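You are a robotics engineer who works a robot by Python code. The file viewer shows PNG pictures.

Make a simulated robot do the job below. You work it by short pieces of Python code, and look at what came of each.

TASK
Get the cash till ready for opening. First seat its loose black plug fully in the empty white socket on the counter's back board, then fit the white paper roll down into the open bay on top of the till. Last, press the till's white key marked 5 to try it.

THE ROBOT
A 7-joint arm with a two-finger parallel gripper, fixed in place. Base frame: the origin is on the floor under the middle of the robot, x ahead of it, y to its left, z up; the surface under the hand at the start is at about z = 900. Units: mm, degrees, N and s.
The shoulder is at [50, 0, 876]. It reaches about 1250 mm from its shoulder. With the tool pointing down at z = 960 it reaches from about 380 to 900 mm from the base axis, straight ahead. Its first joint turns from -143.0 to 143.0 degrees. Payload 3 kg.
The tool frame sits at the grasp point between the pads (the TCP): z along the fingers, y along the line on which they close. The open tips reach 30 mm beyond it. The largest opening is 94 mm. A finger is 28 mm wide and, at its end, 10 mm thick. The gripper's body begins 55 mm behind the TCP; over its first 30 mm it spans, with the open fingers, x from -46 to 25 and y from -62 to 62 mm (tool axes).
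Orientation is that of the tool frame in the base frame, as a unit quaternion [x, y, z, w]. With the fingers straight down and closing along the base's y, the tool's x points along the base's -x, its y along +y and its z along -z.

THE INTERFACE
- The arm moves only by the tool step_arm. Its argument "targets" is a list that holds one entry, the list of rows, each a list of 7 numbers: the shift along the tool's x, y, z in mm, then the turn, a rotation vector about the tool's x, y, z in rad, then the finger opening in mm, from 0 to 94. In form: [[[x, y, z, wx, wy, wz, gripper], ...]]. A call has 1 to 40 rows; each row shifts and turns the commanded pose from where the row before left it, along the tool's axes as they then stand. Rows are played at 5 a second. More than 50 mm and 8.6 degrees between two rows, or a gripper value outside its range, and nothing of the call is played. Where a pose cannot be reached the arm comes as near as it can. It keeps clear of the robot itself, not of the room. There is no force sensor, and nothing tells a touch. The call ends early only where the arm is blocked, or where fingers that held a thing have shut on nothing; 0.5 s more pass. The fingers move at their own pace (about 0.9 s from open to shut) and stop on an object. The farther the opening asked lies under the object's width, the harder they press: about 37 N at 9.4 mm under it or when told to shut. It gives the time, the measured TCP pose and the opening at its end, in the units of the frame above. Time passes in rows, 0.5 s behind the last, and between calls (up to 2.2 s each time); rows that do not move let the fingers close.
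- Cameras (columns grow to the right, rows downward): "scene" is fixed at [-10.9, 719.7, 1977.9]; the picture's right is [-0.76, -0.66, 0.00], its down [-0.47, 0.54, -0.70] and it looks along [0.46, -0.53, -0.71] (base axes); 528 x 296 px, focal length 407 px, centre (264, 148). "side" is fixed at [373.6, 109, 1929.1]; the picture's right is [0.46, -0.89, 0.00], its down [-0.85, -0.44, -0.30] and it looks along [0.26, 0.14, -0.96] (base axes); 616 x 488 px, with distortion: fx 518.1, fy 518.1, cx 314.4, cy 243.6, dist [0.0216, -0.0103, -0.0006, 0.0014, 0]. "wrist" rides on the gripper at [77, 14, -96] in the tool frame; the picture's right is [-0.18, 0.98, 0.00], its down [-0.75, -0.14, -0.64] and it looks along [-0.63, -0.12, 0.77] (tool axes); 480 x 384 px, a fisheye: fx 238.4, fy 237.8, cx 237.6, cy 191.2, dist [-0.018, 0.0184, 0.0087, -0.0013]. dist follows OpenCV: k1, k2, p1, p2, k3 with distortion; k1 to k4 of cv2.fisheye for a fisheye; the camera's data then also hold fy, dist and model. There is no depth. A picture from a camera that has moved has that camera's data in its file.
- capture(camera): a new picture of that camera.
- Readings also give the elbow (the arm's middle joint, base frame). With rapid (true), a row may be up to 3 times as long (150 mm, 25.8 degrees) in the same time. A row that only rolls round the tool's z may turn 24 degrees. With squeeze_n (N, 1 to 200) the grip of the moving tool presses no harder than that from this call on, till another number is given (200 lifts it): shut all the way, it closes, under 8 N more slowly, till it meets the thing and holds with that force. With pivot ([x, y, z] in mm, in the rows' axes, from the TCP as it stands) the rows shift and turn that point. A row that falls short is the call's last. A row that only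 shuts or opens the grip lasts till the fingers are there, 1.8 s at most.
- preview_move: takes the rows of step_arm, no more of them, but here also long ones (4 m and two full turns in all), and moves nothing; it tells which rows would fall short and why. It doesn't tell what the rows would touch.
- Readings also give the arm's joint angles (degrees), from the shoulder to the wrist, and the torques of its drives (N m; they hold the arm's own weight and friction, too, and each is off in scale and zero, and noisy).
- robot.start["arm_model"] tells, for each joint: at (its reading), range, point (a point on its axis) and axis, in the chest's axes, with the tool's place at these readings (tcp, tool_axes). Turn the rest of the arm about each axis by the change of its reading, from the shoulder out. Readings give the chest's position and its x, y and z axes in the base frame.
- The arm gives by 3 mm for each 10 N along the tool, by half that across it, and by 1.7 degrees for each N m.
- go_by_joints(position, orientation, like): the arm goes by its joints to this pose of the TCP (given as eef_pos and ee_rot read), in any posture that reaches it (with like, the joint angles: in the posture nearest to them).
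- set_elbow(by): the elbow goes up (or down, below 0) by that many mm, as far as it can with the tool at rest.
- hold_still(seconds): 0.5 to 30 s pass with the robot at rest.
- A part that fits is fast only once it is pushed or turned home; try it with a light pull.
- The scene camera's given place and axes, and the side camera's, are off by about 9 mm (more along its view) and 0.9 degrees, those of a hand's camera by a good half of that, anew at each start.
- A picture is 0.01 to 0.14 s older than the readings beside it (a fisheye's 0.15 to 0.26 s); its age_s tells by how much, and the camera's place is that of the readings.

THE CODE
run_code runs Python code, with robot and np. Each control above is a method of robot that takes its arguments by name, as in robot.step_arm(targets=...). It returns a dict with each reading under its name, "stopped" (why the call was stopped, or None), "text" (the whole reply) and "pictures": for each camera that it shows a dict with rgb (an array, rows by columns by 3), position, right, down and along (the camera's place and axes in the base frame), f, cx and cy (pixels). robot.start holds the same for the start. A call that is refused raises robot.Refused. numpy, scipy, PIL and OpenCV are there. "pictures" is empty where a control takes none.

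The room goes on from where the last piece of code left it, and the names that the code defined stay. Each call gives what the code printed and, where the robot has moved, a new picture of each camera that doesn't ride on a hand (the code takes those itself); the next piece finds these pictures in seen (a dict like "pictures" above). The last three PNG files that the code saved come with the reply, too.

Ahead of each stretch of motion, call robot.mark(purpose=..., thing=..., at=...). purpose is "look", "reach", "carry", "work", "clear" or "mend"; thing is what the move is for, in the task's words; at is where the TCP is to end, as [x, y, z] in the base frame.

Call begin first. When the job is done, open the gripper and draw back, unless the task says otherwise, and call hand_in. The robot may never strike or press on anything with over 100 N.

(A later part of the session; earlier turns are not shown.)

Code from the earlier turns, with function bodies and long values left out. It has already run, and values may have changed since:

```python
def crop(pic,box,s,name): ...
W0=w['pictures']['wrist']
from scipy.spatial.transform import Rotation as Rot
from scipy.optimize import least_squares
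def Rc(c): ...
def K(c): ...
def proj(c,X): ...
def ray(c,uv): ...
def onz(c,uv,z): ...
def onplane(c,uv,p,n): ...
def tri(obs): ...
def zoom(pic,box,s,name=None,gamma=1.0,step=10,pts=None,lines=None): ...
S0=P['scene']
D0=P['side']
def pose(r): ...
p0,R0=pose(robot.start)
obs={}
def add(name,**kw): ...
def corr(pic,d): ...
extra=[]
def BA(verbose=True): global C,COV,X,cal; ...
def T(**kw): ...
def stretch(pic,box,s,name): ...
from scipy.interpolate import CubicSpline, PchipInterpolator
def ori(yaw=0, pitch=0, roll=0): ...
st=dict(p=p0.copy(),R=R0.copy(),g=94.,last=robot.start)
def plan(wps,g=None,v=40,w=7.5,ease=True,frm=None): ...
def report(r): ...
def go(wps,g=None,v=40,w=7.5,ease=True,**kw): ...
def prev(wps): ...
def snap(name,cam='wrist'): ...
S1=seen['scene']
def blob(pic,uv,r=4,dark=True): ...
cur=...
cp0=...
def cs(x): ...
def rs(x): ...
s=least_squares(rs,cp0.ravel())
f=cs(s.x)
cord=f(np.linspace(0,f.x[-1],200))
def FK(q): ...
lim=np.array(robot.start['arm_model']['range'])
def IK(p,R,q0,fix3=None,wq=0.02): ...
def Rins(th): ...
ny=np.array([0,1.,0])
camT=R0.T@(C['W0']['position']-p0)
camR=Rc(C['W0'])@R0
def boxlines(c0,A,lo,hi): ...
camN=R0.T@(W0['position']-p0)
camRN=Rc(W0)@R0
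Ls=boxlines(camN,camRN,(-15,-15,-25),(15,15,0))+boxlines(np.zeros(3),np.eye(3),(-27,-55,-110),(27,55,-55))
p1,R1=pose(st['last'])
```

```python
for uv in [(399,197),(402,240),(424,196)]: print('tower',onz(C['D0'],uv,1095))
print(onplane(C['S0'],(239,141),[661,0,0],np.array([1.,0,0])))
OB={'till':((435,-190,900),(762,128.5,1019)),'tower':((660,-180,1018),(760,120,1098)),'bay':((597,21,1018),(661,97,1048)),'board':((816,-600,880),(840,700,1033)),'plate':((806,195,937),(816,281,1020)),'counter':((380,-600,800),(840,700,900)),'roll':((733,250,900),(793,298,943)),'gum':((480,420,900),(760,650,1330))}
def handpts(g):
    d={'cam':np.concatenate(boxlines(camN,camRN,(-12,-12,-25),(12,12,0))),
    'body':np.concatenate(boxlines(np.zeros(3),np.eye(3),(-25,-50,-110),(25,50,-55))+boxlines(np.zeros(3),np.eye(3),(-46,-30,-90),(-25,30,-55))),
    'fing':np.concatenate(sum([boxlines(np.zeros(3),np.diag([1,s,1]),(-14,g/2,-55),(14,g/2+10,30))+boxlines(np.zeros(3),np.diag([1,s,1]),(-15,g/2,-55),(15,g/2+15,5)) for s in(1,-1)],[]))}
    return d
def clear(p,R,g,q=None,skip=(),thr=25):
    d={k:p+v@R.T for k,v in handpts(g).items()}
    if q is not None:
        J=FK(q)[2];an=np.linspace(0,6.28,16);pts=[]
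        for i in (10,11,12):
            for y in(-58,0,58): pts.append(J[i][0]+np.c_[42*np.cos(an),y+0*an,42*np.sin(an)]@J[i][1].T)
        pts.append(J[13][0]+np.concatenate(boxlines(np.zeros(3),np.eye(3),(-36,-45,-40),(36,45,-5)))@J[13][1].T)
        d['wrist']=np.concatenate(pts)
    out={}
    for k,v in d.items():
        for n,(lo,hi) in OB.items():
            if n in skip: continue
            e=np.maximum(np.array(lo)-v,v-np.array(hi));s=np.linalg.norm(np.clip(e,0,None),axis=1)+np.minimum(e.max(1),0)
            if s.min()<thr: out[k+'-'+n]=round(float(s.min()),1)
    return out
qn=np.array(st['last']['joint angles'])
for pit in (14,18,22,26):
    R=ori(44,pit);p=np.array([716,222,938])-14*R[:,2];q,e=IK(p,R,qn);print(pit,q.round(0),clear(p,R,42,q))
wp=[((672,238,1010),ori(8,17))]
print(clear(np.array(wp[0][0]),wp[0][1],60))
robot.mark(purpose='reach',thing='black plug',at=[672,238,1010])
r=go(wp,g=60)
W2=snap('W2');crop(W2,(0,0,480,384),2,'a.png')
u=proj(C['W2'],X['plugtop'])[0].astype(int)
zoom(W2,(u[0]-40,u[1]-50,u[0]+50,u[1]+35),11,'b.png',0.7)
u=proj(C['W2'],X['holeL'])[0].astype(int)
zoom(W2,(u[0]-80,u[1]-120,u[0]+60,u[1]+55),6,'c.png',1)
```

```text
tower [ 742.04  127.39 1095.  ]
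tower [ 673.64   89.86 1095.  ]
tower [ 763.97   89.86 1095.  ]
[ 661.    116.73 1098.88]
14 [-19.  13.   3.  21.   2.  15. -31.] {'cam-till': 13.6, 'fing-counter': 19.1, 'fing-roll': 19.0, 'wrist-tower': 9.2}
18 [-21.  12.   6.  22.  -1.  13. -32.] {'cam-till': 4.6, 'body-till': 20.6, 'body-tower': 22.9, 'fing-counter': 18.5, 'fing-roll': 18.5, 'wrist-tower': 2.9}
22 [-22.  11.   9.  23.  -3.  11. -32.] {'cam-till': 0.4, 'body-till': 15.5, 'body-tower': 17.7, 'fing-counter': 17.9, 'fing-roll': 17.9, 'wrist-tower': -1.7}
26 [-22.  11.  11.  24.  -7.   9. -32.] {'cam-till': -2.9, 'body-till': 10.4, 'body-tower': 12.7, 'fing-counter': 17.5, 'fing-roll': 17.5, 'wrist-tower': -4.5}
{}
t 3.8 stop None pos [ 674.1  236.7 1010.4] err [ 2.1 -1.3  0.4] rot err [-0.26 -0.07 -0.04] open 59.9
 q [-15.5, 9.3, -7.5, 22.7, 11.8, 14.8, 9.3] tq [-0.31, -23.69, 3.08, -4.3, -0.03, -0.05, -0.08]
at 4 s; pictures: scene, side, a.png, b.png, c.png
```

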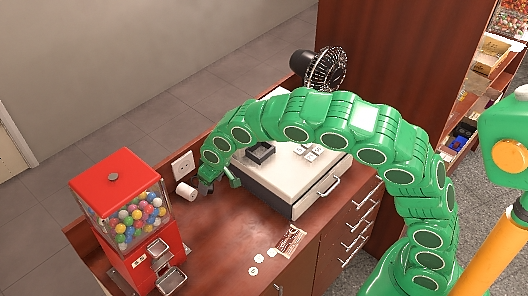

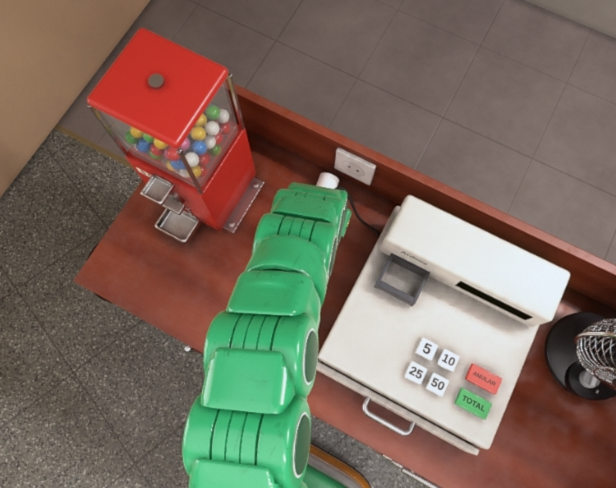

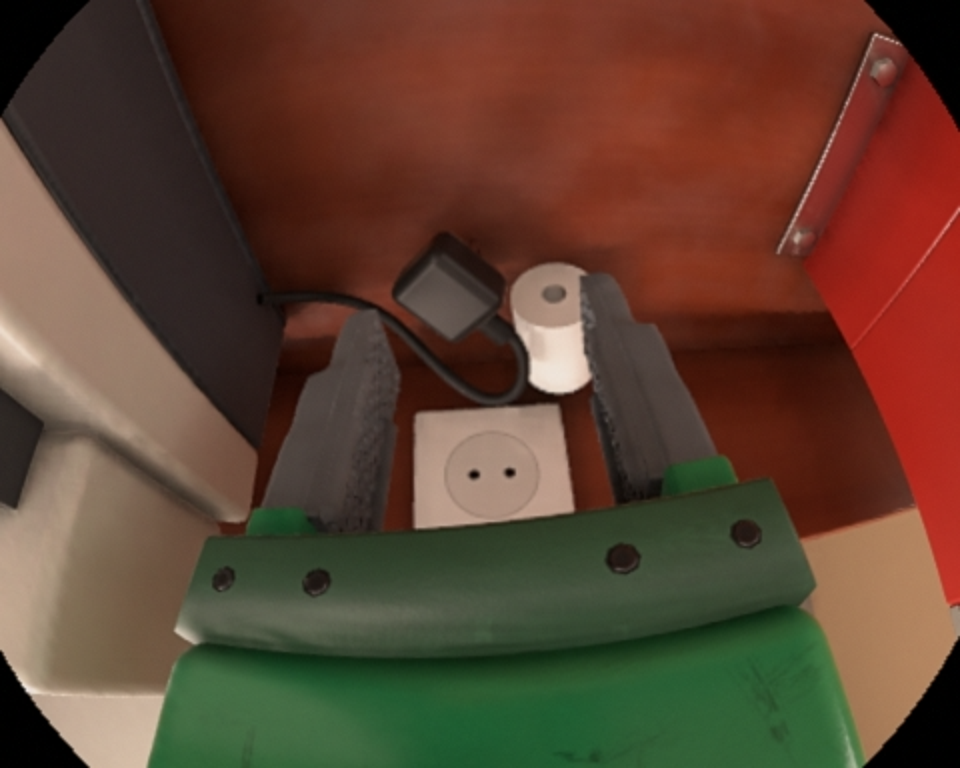

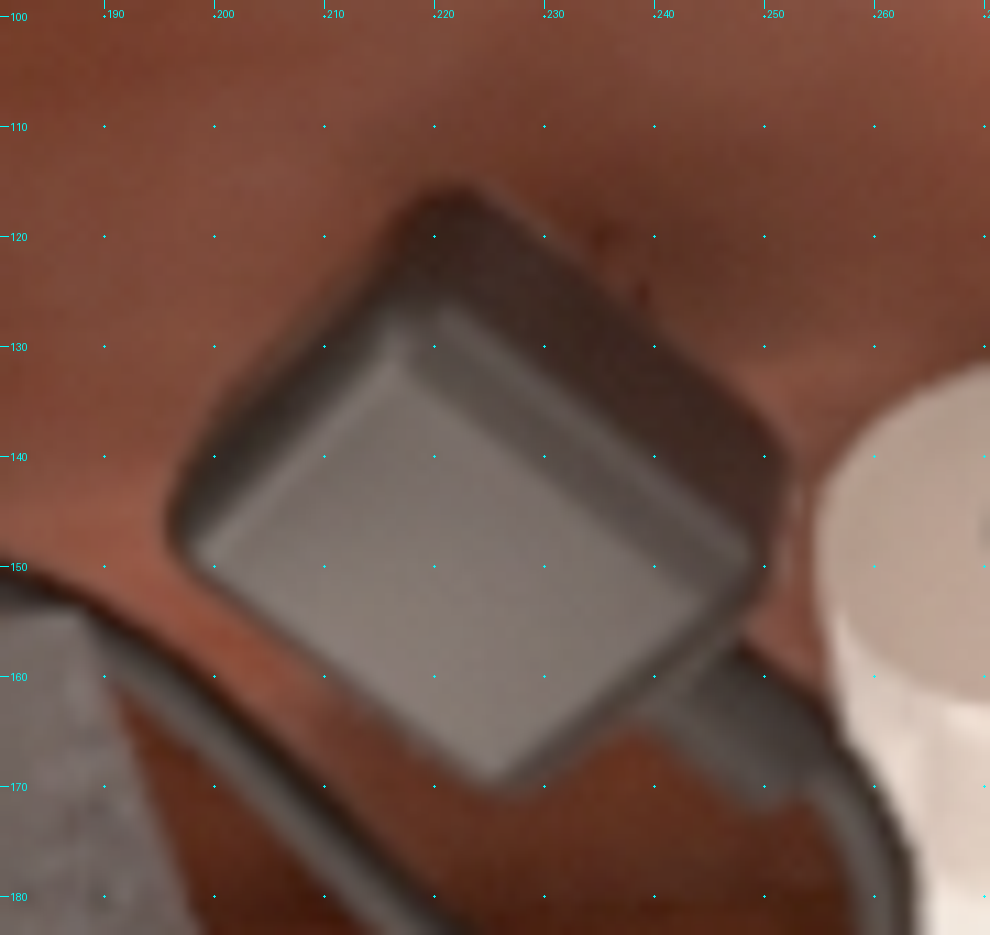

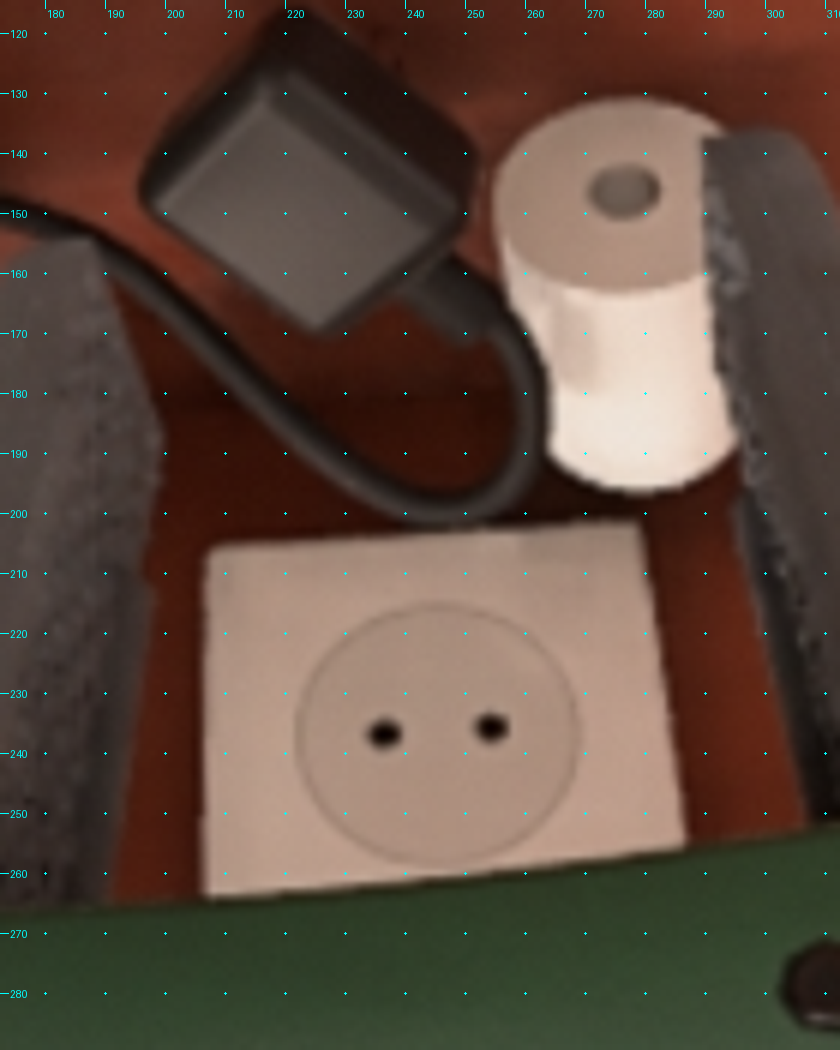

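```python
def avgsnap(cam,n=6):
    return np.mean([robot.capture(camera=cam)['pictures'][cam]['rgb'].astype(float) for i in range(n)],0)
A2=avgsnap('wrist');print(np.abs(A2-W2['rgb']).mean())
def enh(a,lo,hi): return dict(rgb=np.clip((a-np.array(lo))/(np.array(hi)-np.array(lo))*255,0,255).astype(np.uint8))
zoom(enh(A2,(10,0,0),(100,50,40)),(205,100,265,155),17,'a.png')
add('holeL',W2=blob(W2,(254.4,235.7),5));add('holeR',W2=blob(W2,(236.5,236.7),5))
add('plBL',W2=(279.3,200.8));add('plBR',W2=(206.3,205.3));add('rollend',W2=blob(W2,(276.5,146.4),8.5))
obs['cordtill']=dict(S0=(227,173),W1=(193.3,141.3),W2=(130,149.3))
add('pc1',W2=(225.3,169.8));add('pc2',W2=(198.3,149));add('pc3',W2=(216.5,131));add('pc4',W2=(245,153))
BA()
```

```text
11.056981517650463
Traceback (most recent call last):
  File "code13", line 8, in <module>
    add('plBL',W2=(279.3,200.8));add('plBR',W2=(206.3,205.3));add('rollend',W2=blob(W2,(276.5,146.4),8.5))
                                                                               ~~~~^^^^^^^^^^^^^^^^^^^^^^
  File "code8", line 9, in blob
    ui,vi=int(round(u)),int(round(v));yy,xx=np.mgrid[vi-r-1:vi+r+2,ui-r-1:ui+r+2];a=g[yy,xx];d=np.hypot(xx-u,yy-v)
                                                                                    ~^^^^^^^
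IndexError: arrays used as indices must be of integer (or boolean) type
at 4 s; pictures: a.png
```

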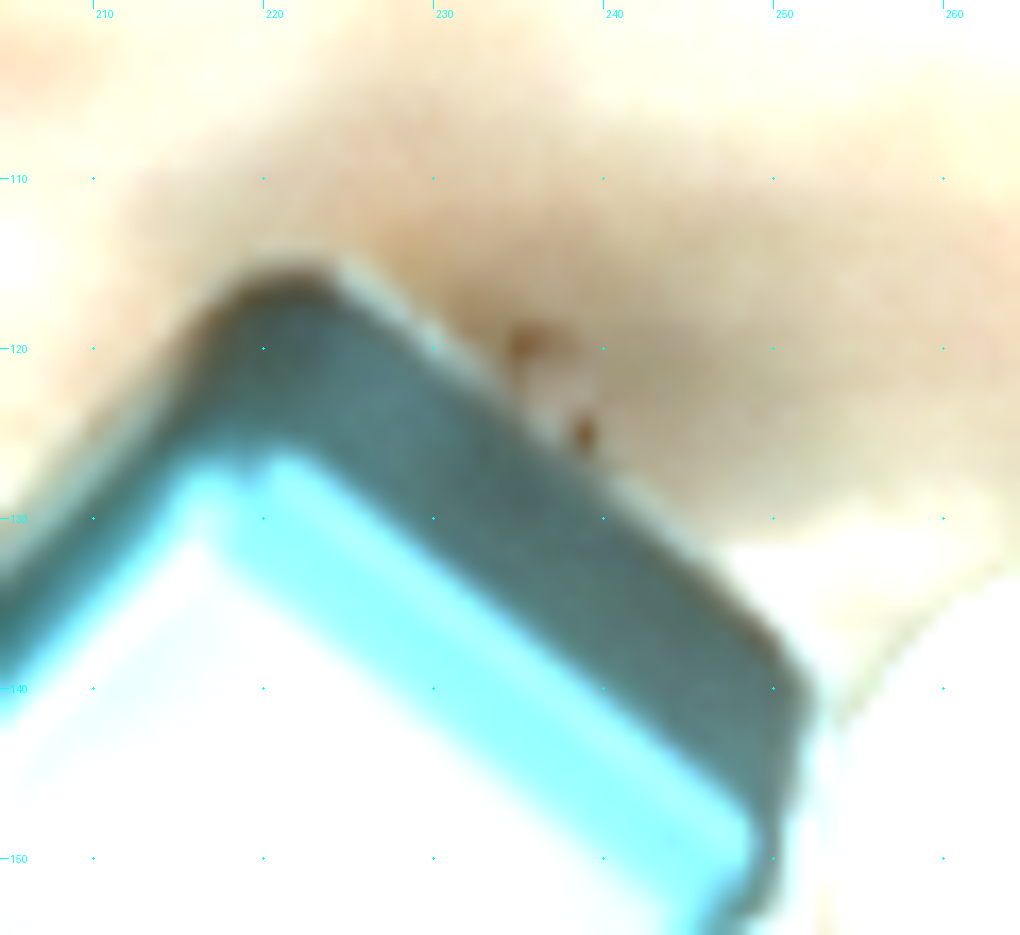

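```python
add('rollend',W2=blob(W2,(276.5,146.4),9))
obs['cordtill']=dict(S0=(227,173),W1=(193.3,141.3),W2=(130,149.3))
obs['pc1']=dict(W1=(258.7,149),W2=(225.3,169.5));obs['pc2']=dict(W1=(240.6,135.8),W2=(198.6,149));obs['pc3']=dict(W1=(251.5,122.3),W2=(216.5,131.3));obs['pc4']=dict(W1=(270,135.8),W2=(245,153))
BA()
sil={'W2':[(221.5,115.3),(217,118),(214.3,122),(207,130),(200.5,136.5),(197,142),(195.6,146.5),(197.5,150.5),(210,160.3),(221,168.5),(226,171),(232,168),(250,152),(251.3,146),(252.4,140),(249.5,136.3),(243,131),(230,120.7),(225,116.7)],
'W1':[(253.7,113.7),(250.7,116.5),(248.3,121),(243,126.5),(240.3,130.5),(238.9,134.3),(241,137.7),(250,144),(258.7,149.7),(263,146.7),(273.2,134.5),(274.3,128),(270,124),(259,116.5)],
'D0':[(327.3,211.3),(329,209),(339,206),(342.5,205.6),(344,208),(348.3,220),(347.7,222.7),(341,225.5),(334.5,227.6),(332,225.5),(329,217)],
'S0':[(202,181.5),(207,181.5),(212.7,182.2),(213.3,186),(212.8,190),(211.5,193),(207,193.2),(202,192.5),(201,190.5),(201.5,184)],
'W0':[(357.7,121.7),(353,126),(349,131),(350.5,135.5),(356,140.7),(361,144.5),(370.3,134.5),(365,128.3)]}
ang=np.linspace(0,2*np.pi,180,endpoint=False);ND=np.c_[np.cos(ang),np.sin(ang)]
sg=np.array([[i,j,k] for i in(-1,1) for j in(-1,1) for k in(-1,1)],float)
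def silres(c,ctr,R,h,rad,pts):
    cor=ctr+(sg*(h-rad))@R.T;z=ctr-c['position'];D=np.linalg.norm(z);z/=D;x=np.cross(c['down'],z);x/=np.linalg.norm(x);M=np.array([x,np.cross(z,x),z])
    Y=(cor-c['position'])@M.T;uv=Y[:,:2]/Y[:,2:];rr=rad/Y[:,2]
    d=np.array([ray(c,p) for p in pts])@M.T;d=d[:,:2]/d[:,2:]
    e=(uv[:,None]-uv[None])[~np.eye(8,dtype=bool)];e=e/np.linalg.norm(e,axis=1)[:,None];N=np.r_[ND,np.c_[e[:,1],-e[:,0]]]
    hs=(uv@N.T+rr[:,None]).max(0)
    return (d@N.T-hs).max(1)*c['f']
def rp(x):
    R=ori(*x[3:6]);r=[silres(C[v],x[:3],R,x[6:9],x[9],L)/(.4 if v in('W1','W2') else .6) for v,L in sil.items()]
    for n,s_ in (('pc1',(-1,-1)),('pc2',(1,-1)),('pc3',(1,1)),('pc4',(-1,1))):
        Pp=x[:3]+R@np.array([s_[0]*x[10],s_[1]*x[11],-x[8]])
        for v,uv in obs[n].items(): r.append((proj(C[v],Pp)[0]-uv)/.5)
    return np.concatenate(r)
s=least_squares(rp,[718,224,929,44,17,0,17,16,10,3,15,14]);pl=s.x;print(s.cost,pl,np.sqrt(np.diag(np.linalg.inv(s.jac.T@s.jac))))
Rp=ori(*pl[3:6])
for v,uv in (('W2',(237,121)),('W2',(237,125)),('W1',(263.7,117.5))):
    w_=onplane(C[v],uv,pl[:3]+9.5*Rp[:,1],Rp[:,1]);print(w_,Rp.T@(w_-pl[:3]))
zoom(W2,(180,95,280,185),10,'a.png',.6,lines=[proj(C['W2'],l) for l in boxlines(pl[:3],Rp.T,-pl[6:9],pl[6:9])]+[proj(C['W2'],pl[:3]+np.array([[0,y,pl[8]],[0,y,pl[8]+19]])@Rp.T) for y in(-9.5,9.5)])
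```

```text
cost 22.751175214578844 {'scene': array([-2.42, -1.37,  9.11, -0.28, -1.54, -0.03]), 'side': array([-0.01,  2.03, -4.45, -0.36,  0.53, -0.14]), 'wrist': array([-2.67, -4.62,  1.42, -0.3 , -0.12,  0.39])} [0.69 1.04 1.33 0.25 0.17 0.2 ]
holeL [807.  248.2 978.6] [2.1 0.9 1.6] {'S0': 0.1, 'D0': 0.0, 'W0': 0.5, 'W1': 0.3, 'W2': 0.1}
holeR [806.9 229.4 978.6] [2.1 0.9 1.6] {'S0': 0.3, 'D0': 0.0, 'W1': 0.2, 'W2': 0.1}
plBL [808.4 281.3 936.9] [2.3 1.  1.8] {'S0': 0.1, 'D0': 0.2, 'W0': 0.5, 'W1': 0.4, 'W2': 0.2}
plBR [807.4 196.4 936.9] [2.2 1.  1.8] {'S0': 0.1, 'D0': 0.2, 'W1': 0.3, 'W2': 0.1}
plTL [ 808.9  281.2 1017.6] [2.2 1.1 1.7] {'S0': 0.5, 'D0': 0.7, 'W0': 0.6, 'W1': 0.4}
plTR [ 808.5  195.8 1017.6] [2.1 1.  1.7] {'S0': 0.3, 'D0': 0.3, 'W1': 0.2}
rollend [735.  273.9 919.5] [2.3 0.9 2.2] {'S0': 0.2, 'D0': 0.5, 'W0': 0.3, 'W1': 0.4, 'W2': 0.1}
plugtop [716.5 223.4 936.2] [2.1 0.9 2.4] {'S0': 0.4, 'D0': 0.2, 'W0': 0.4, 'W1': 0.1}
k5 [ 541.   -30.3 1029. ] [1.6 1.  2.6] {'S0': 0.4, 'D0': 0.4, 'W0': 0.3}
k25 [ 495.5  -30.3 1029. ] [1.6 1.1 2.6] {'S0': 0.2, 'D0': 0.2, 'W0': 0.1}
k10 [ 540.2  -70.5 1029. ] [1.7 1.2 2.6] {'S0': 0.2, 'W0': 0.2, 'D0': 0.2}
k50 [ 495.1  -70.1 1029. ] [1.6 1.2 2.6] {'S0': 0.4, 'W0': 0.3, 'D0': 0.3}
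dispT [ 660.4  -27.  1079.8] [1.5 0.9 1.6] {'S0': 0.6, 'W0': 0.3, 'W1': 0.1, 'D0': 0.2}
dispB [ 661.   -27.3 1044.3] [1.6 1.  1.7] {'S0': 0.2, 'W0': 0.2, 'W1': 0.3, 'D0': 0.3}
bayFR [ 660.5   21.3 1047.4] [1.5 0.9 1.5] {'S0': 0.7, 'D0': 0.4, 'W0': 0.5, 'W1': 0.1}
bayFL [ 661.    96.6 1047.4] [1.5 0.9 1.5] {'S0': 0.4, 'D0': 0.0, 'W1': 0.1}
bayNLb [ 598.5   96.8 1017.7] [1.4 0.8 1.5] {'S0': 0.3, 'D0': 0.2, 'W0': 0.5, 'W1': 0.4}
bayNRb [ 597.8   22.3 1017.6] [1.5 0.9 1.5] {'S0': 0.6, 'W0': 0.2, 'W1': 0.7, 'D0': 0.2}
tLin [ 12.8 -47.2  30. ] [1.2 0.6 1.3] {'W0': 0.4, 'S0': 1.3}
tLif [-12.5 -47.3  29.3] [1.3 0.6 1.3] {'W0': 0.4, 'S0': 0.4}
tRin [13.  47.3 30. ] [1.1 0.6 1.3] {'W0': 0.3, 'S0': 0.4, 'D0': 0.1}
tRif [-13.1  47.2  29.5] [1.3 0.6 1.3] {'W0': 0.3}
tRon [12.3 56.6 30.3] [1.1 0.7 1.2] {'W0': 0.1, 'S0': 0.9, 'D0': 0.2}
tRof [-12.5  56.5  30.1] [1.8 1.  1.4] {'S0': 0.2}
cordtill [720.1 133.4 920.7] [3.3 2.  3.5] {'S0': 0.5, 'W1': 0.2, 'W2': 0.1}
pc1 [739.9 223.9 939.7] [4.7 0.8 4. ] {'W1': 0.0, 'W2': 0.0}
pc2 [715.7 203.1 934.3] [4.5 1.1 4.5] {'W1': 0.2, 'W2': 0.1}
pc3 [692.8 221.  939. ] [4.9 0.9 5.5] {'W1': 0.2, 'W2': 0.1}
pc4 [718.8 242.1 940.1] [4.9 0.8 4.6] {'W1': 0.2, 'W2': 0.1}
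15.975918158828549 [718.54 224.98 927.8   48.07  17.62  -0.01  18.68  16.86  11.26   3.42  15.03  13.17] [0.52 0.1  0.58 0.45 0.71 1.13 0.21 0.32 0.38 0.64 0.19 0.29]
[717.13 237.63 899.76] [ 0.41  9.5  29.29]
[716.86 237.33 905.92] [-1.06  9.5  23.29]
[718.08 238.68 896.9 ] [-0.07  9.5  32.44]
at 4 s; pictures: a.png
```

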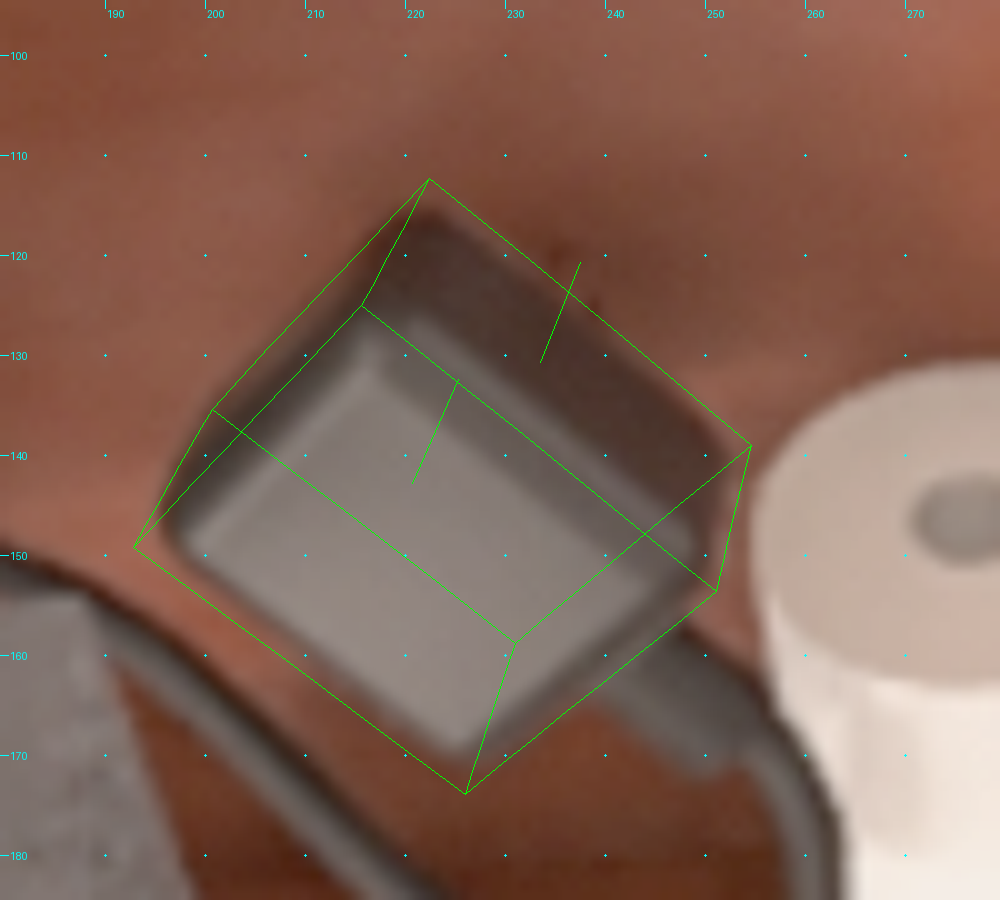

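```python
D2=seen['side'];S2=seen['scene']
h1=T(S0=(287.7,37.5),D0=(468.5,265));print(h1,R0.T@(h1[0]-p0))
for uv in [(277.5,33),(299.5,42),(281,51),(297,60),(286,56)]:
    print(uv,R0.T@(onplane(C['S0'],uv,h1[0]-[0,4,0],ny)-p0))
q2=np.array(st['last']['joint angles'])
for j3 in(-8,-4,0,4):
  for pit in (15,17.6):
    R=ori(48,pit);p=pl[:3]-22.5*R[:,2];q,e=IK(p,R,q2,j3);print(pit,p,q.round(0),clear(p,R,42,q))
def wl_(q):
    J=FK(q)[2];an=np.linspace(0,6.28,24);pts=[]
    for i in (11,12):
        for y in(-58,58): pts.append(J[i][0]+np.c_[42*np.cos(an),y+0*an,42*np.sin(an)]@J[i][1].T)
    return pts+[J[13][0]+l@J[13][1].T for l in boxlines(np.zeros(3),np.eye(3),(-36,-45,-40),(36,45,-5))]
zoom(S0,(260,0,350,100),10,'a.png',lines=[proj(C['S0'],l) for l in wl_(robot.start['joint angles'])])
zoom(D2,(250,165,440,310),5,'b.png',lines=[proj(C['D0'],l) for l in wl_(q2)+boxlines(np.zeros(3),np.eye(3),*OB['tower'])+boxlines(np.zeros(3),np.eye(3),*OB['till'])])
zoom(W2,(0,0,300,384),3,'c.png',step=50,lines=[proj(C['W2'],l) for l in boxlines(np.zeros(3),np.eye(3),*OB['tower'])+boxlines(np.zeros(3),np.eye(3),*OB['till'])])
Rg=ori(48,17.6);pg=pl[:3]-22.5*Rg[:,2]
r=prev([(pg,Rg),((712,228,972),ori(20,12)),((712,235,980),ori(-60,0)),((720,238,982),ori(0,30)@Rot.from_euler('z',110,degrees=True).as_matrix()),((735,238,980),Rins(0)),((775,238,980),Rins(0))])
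```

```text
(array([ 549.2,   31.5, 1458.2]), [[-0.1, -0.0], [0.0, 0.2]]) [   0.4    43.48 -194.13]
(277.5, 33) [ -35.35   39.47 -191.21]
(299.5, 42) [  33.78   39.47 -192.91]
(281, 51) [ -23.35   39.28 -145.09]
(297, 60) [  28.78   39.26 -140.63]
(286, 56) [  -6.65   39.25 -137.36]
15 [714.64 220.65 949.53] [ -7.  12.  -8.  21.  27.  16. -46.] {'cam-till': 6.2, 'fing-counter': 16.9, 'fing-roll': 19.7, 'wrist-tower': 11.6}
17.6 [713.99 219.93 949.25] [ -7.  12.  -8.  22.  31.  15. -50.] {'cam-till': 0.6, 'body-till': 21.4, 'body-tower': 24.0, 'fing-counter': 16.4, 'fing-roll': 19.6, 'wrist-tower': 4.7}
15 [714.64 220.65 949.53] [-11.  13.  -4.  21.  19.  16. -43.] {'cam-till': 6.2, 'fing-counter': 16.9, 'fing-roll': 19.7, 'wrist-tower': 9.5}
17.6 [713.99 219.93 949.25] [-11.  12.  -4.  22.  23.  14. -47.] {'cam-till': 0.6, 'body-till': 21.4, 'body-tower': 24.0, 'fing-counter': 16.4, 'fing-roll': 19.6, 'wrist-tower': 6.5}
15 [714.64 220.65 949.53] [-15.  13.   0.  21.  11.  15. -40.] {'cam-till': 6.2, 'fing-counter': 16.9, 'fing-roll': 19.7, 'wrist-tower': 7.8}
17.6 [713.99 219.93 949.25] [-14.  12.   0.  22.  14.  14. -43.] {'cam-till': 0.6, 'body-till': 21.4, 'body-tower': 24.0, 'fing-counter': 16.4, 'fing-roll': 19.6, 'wrist-tower': 6.8}
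15 [714.64 220.65 949.53] [-19.  13.   4.  21.   3.  15. -36.] {'cam-till': 6.2, 'fing-counter': 16.9, 'fing-roll': 19.7, 'wrist-tower': 6.4}
17.6 [713.99 219.93 949.25] [-18.  12.   4.  22.   5.  14. -39.] {'cam-till': 0.6, 'body-till': 21.4, 'body-tower': 24.0, 'fing-counter': 16.4, 'fing-roll': 19.6, 'wrist-tower': 2.4}
every row is in reach
at 4 s; pictures: scene, side, a.png, b.png, c.png
```

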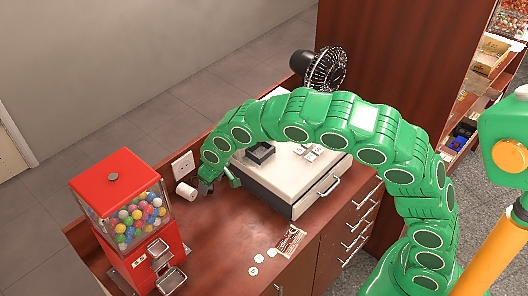

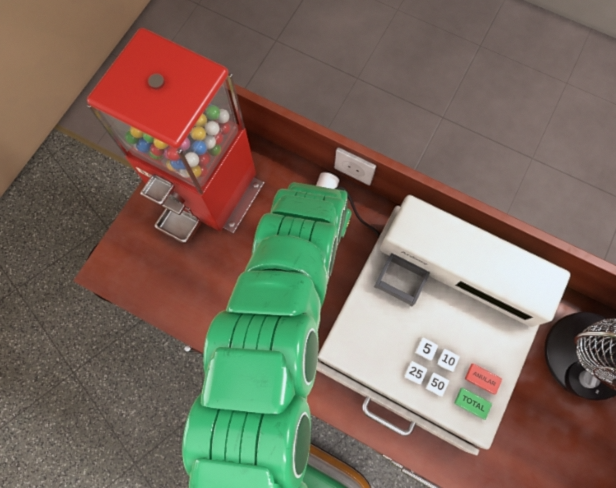

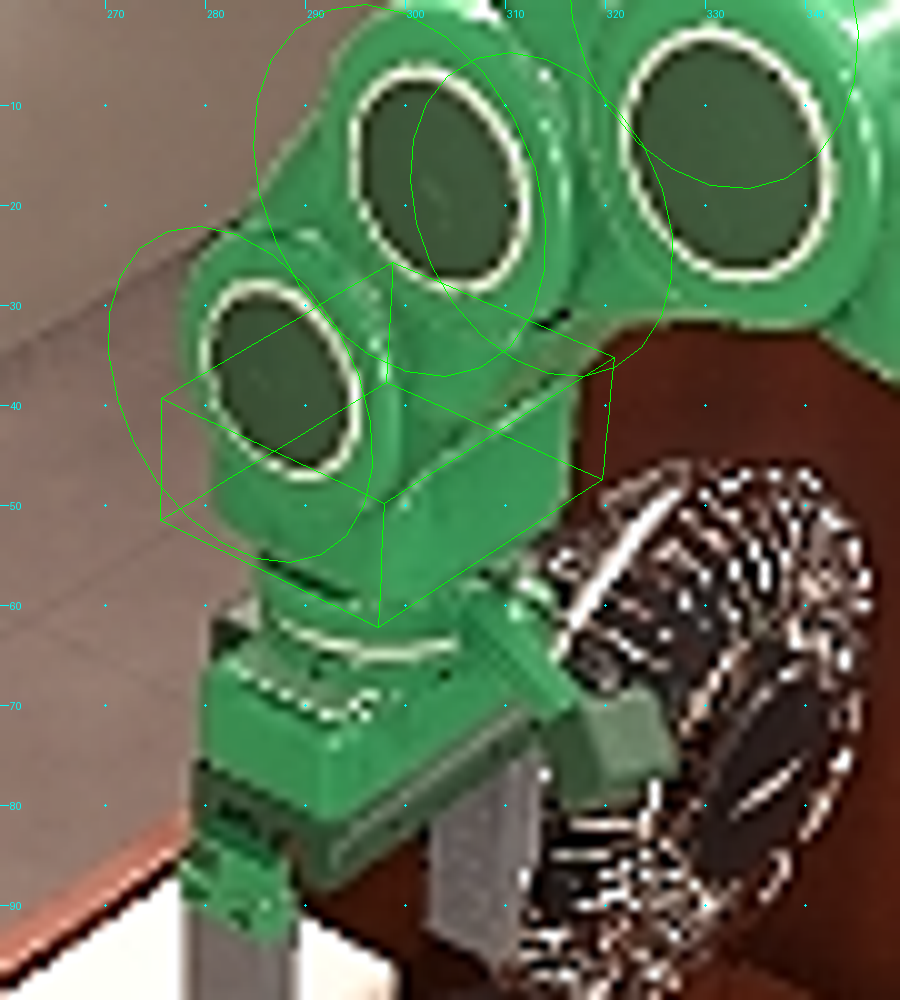

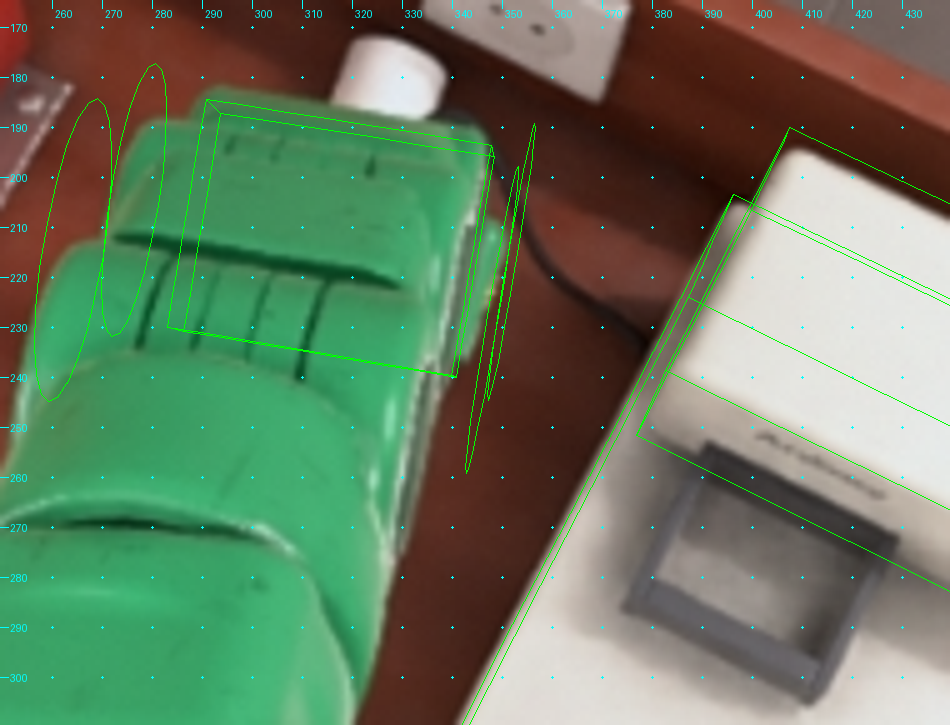

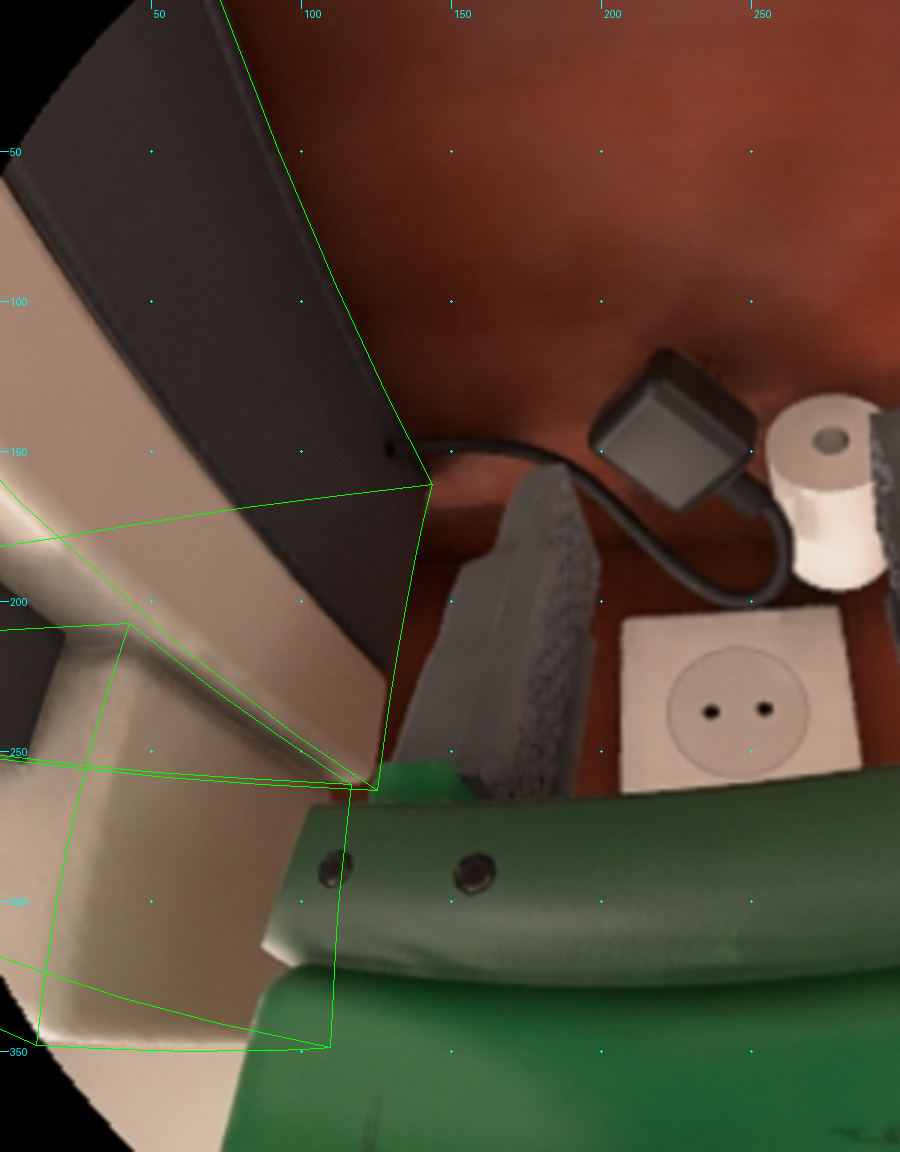

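```python
def clear(p,R,g,q=None,skip=(),thr=20):
    d={k:p+v@R.T for k,v in handpts(g).items()}
    if q is not None:
        J=FK(q)[2];an=np.linspace(0,6.28,16);pts=[]
        for i,hw,rr in ((10,56,44),(11,50,40),(12,44,35)):
            for y in(-hw,0,hw): pts.append(J[i][0]+np.c_[rr*np.cos(an),y+0*an,rr*np.sin(an)]@J[i][1].T)
        pts.append(J[13][0]+np.concatenate(boxlines(np.zeros(3),np.eye(3),(-32,-42,-40),(32,42,-5)))@J[13][1].T)
        d['wrist']=np.concatenate(pts)
    out={}
    for k,v in d.items():
        for n,(lo,hi) in OB.items():
            if n in skip: continue
            e=np.maximum(np.array(lo)-v,v-np.array(hi));s=np.linalg.norm(np.clip(e,0,None),axis=1)+np.minimum(e.max(1),0)
            if s.min()<thr: out[k+'-'+n]=round(float(s.min()),1)
    return out
def check(wps,g,skip=(),**kw):
    rows,path=plan(wps,g,**kw);q=np.array(st['last']['joint angles']);m={}
    for p,R in path:
        q,e=IK(p,R,q)
        for k,v in clear(p,R,g,q,skip).items(): m[k]=min(m.get(k,99),v)
    print(len(rows),m,q.round(0),robot.preview_move(targets=[rows])['text'] if len(rows)<=40 else 'long');return m
Rg=ori(47,15.8);pg=pl[:3]-22.5*Rg[:,2]
print(clear(pg,Rg,43))
r=prev([(pg,Rg),((712,228,972),ori(20,12)),((712,235,980),ori(-60,0)),((720,238,982),ori(0,30)@Rot.from_euler('z',110,degrees=True).as_matrix()),((735,238,980),Rins(-4)),((775,238,980),Rins(-4))])
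pre=pg-27*Rg[:,2]
m=check([(pre,Rg)],43)
assert min(m.values(),default=99)>5
robot.mark(purpose='reach',thing='black plug',at=pg.tolist())
r=go([(pre,Rg)],g=43)
W3=snap('W3');crop(W3,(0,0,480,384),2,'a.png')
def plugl(c,ctr,R): return [proj(c,l) for l in boxlines(ctr,R.T,-pl[6:9],pl[6:9])]+[proj(c,ctr+np.array([[0,y,pl[8]],[0,y,pl[8]+19]])@R.T) for y in(-9.5,9.5)]
zoom(W3,(175,85,305,215),8,'b.png',.6,lines=plugl(C['W3'],pl[:3],Rp))
p,R=pose(r);print(R.T@(pl[:3]-p))
```

```text
{'cam-till': 5.4, 'fing-counter': 16.8, 'fing-roll': 19.6}
every row is in reach
7 {'cam-till': 19.8, 'wrist-tower': 19.7} [-21.  12.   6.  21.  -1.  16. -34.] every row is in reach
t 5.5 stop None pos [709.7 214.3 977.1] err [ 0.35 -0.83  1.67] rot err [-0.09 -0.02 -0.04] open 43.2
 q [-20.8, 11.6, 5.9, 21.0, -1.4, 15.8, -33.4] tq [0.74, -26.43, -1.6, -4.59, 0.19, -0.08, -0.05]
[ 0.06  0.9  51.21]
at 6 s; pictures: scene, side, a.png, b.png
```

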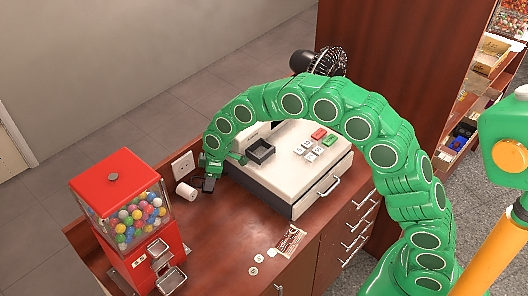

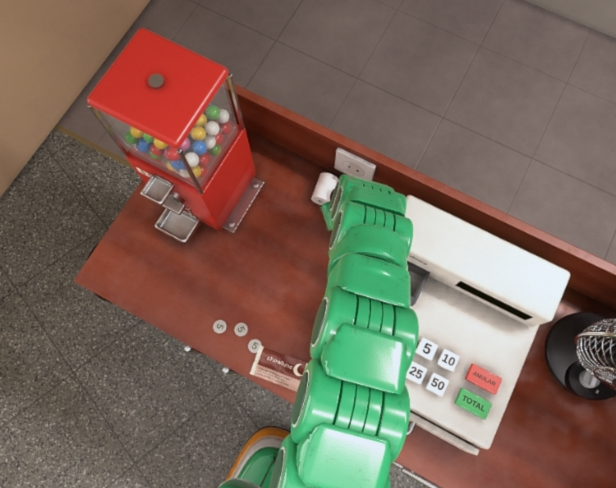

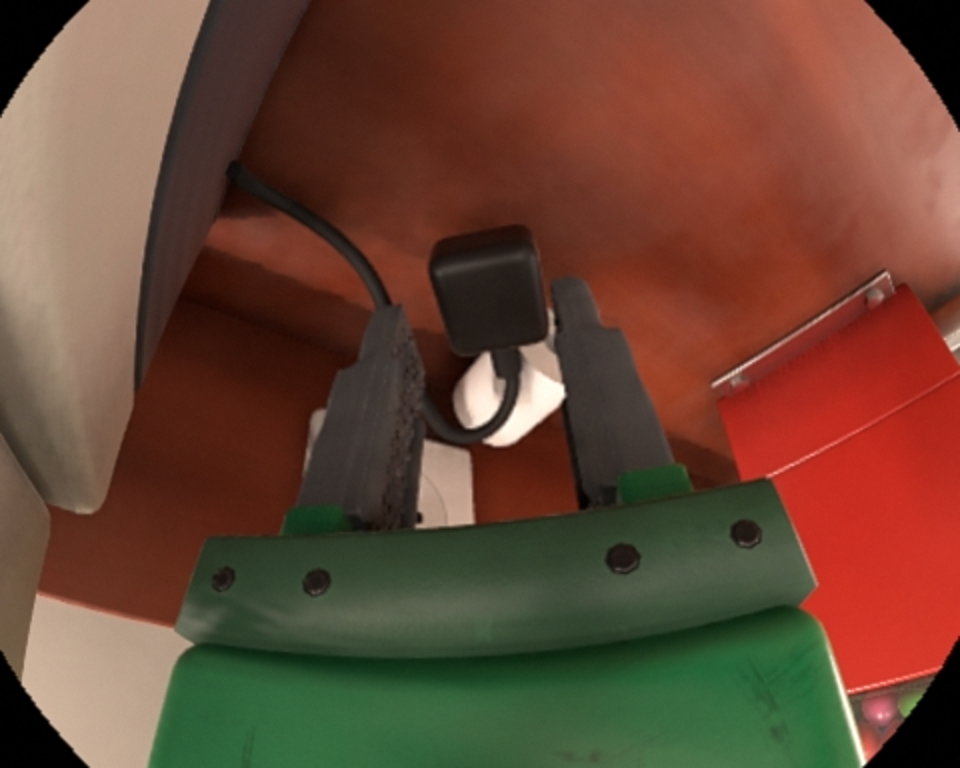

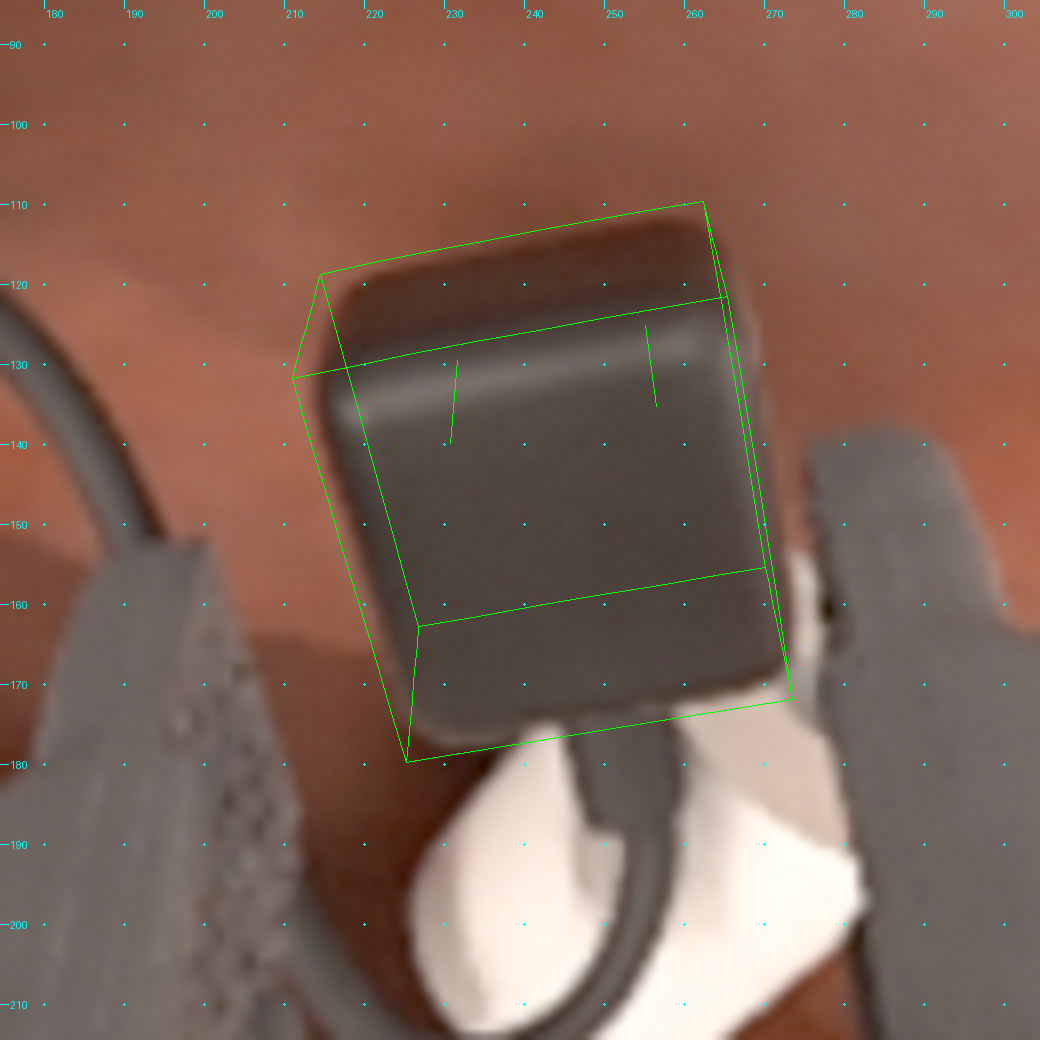

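```python
from scipy.ndimage import map_coordinates
def edge(pic,pts,ctr,half=2.5,ch=None):
    # refine points to the strongest colour edge along the normal from the given neighbours
    a=pic['rgb'].astype(float);out=[]
    for p_,n_ in zip(pts,ctr):
        t=np.arange(-half,half+.01,.1);n_=np.array(n_)/np.linalg.norm(n_);tg=np.array([-n_[1],n_[0]]);prof=0
        for k in(-1,0,1):
            q=np.array(p_)+t[:,None]*n_+k*tg;prof=prof+np.array([map_coordinates(a[...,c],[q[:,1],q[:,0]],order=3) for c in range(3)])
        g=np.linalg.norm(np.gradient(prof,axis=1),axis=0);w=np.clip(g-.6*g.max(),0,None);out.append(np.array(p_)+n_*(w*t).sum()/w.sum())
    return np.array(out)
sil['W3']=[(222,118.3),(232,116),(243,113.8),(255,112),(261,112.5),(264.5,117),(266.8,126),(269,138),(271,150),(272.9,163),(271.7,168.5),(266,171),(260,172.2),(243,175),(233,177.3),(228,176.3),(223.5,168),(219.5,154),(215.5,140),(214.3,132),(215.3,125),(218,120.5)]
zoom(W3,(145,195,255,275),9,'a.png',1,pts=proj(C['W3'],[X[k] for k in('holeR','plBL','plBR')]))
s=least_squares(rp,pl);pl=s.x;print(s.cost,pl,np.sqrt(np.diag(np.linalg.inv(s.jac.T@s.jac))))
Rp=ori(*pl[3:6]);p,R=pose(st['last']);print(R.T@(pl[:3]-p))
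tips=np.array([[x,y,30] for x in(-12.8,12.8) for y in(-21.7,21.7)])
zoom(W3,(175,85,305,215),8,'b.png',.6,lines=plugl(C['W3'],pl[:3],Rp),pts=proj(C['W3'],p+tips@R.T))
for uv in [(74,100),(84,60),(68,180)]: print(onplane(C['W3'],uv,[0,127.5,0],ny))
for uv in [(2,58),(60,143),(128,224)]: print(onplane(C['W2'],uv,[0,127.5,0],ny))
```

```text
19.92247573619515 [718.05 225.05 928.16  48.28  17.86  -1.1   18.79  16.84  11.65   4.03  14.94  12.96] [0.19 0.08 0.22 0.34 0.6  0.78 0.16 0.14 0.27 0.41 0.19 0.24]
[ 0.23  1.3  50.78]
[691.1  127.5  980.21]
[675.17 127.5  979.27]
[752.95 127.5  974.41]
[584.17 127.5  981.  ]
[646.64 127.5  980.61]
[758.06 127.5  981.26]
at 6 s; pictures: a.png, b.png
```

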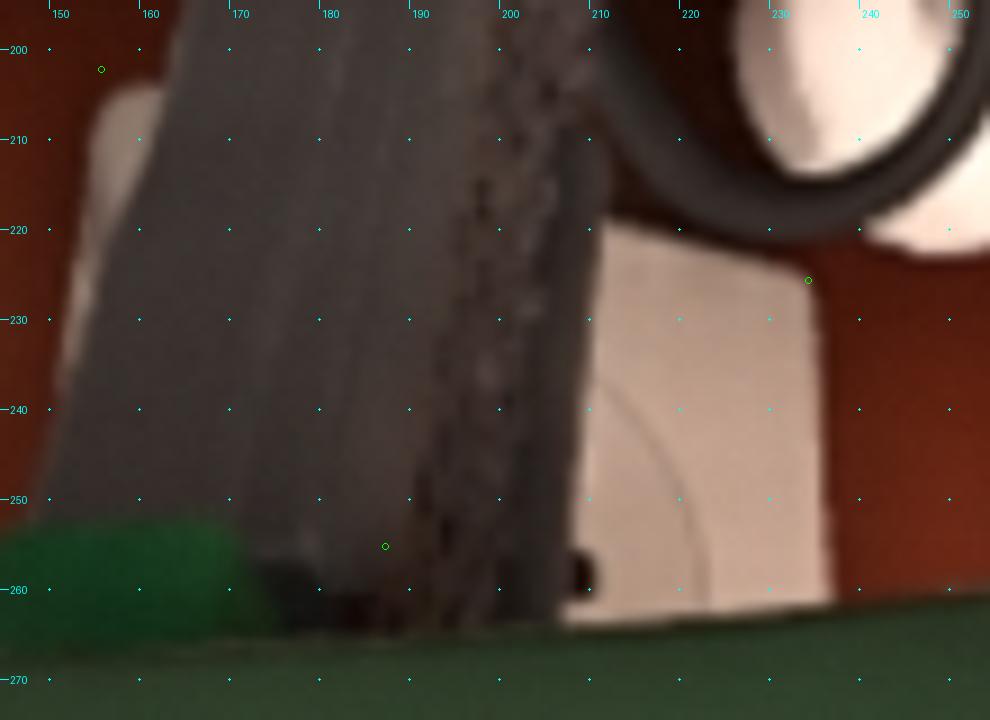

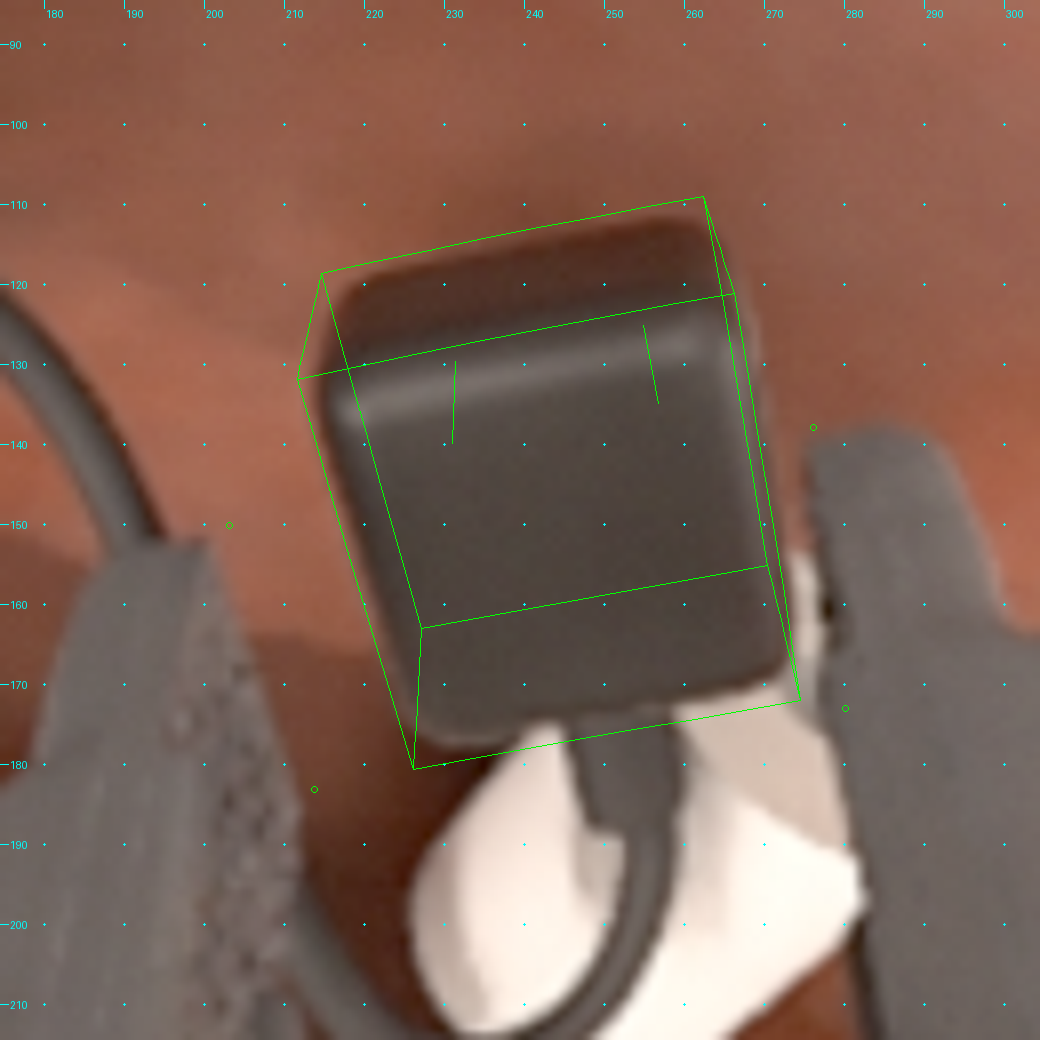

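```python
tgt=st['p']+st['R']@np.array([0,2.0,28.3])
p,R=pose(st['last']);print(clear(p+R@np.array([0,2.0,28.3]),R,43))
r=go([(tgt,st['R'])],v=12)
W4=snap('W4');p,R=pose(r);print(R.T@(pl[:3]-p))
zoom(W4,(170,100,310,240),7,'b.png',.6,lines=plugl(C['W4'],pl[:3],Rp))
```

```text
{'cam-till': 6.4, 'fing-counter': 17.1}
t 6.6 stop None pos [713.5 221.6 949. ] err [ 0.36 -0.52  0.8 ] rot err [-0.22  0.06 -0.3 ] open 43.2
 q [-21.2, 12.4, 6.0, 21.1, -1.2, 14.8, -33.3] tq [0.02, -29.6, -1.64, -3.84, 0.2, -0.08, -0.07]
[ 0.18 -0.91 21.59]
at 7 s; pictures: scene, side, b.png
```

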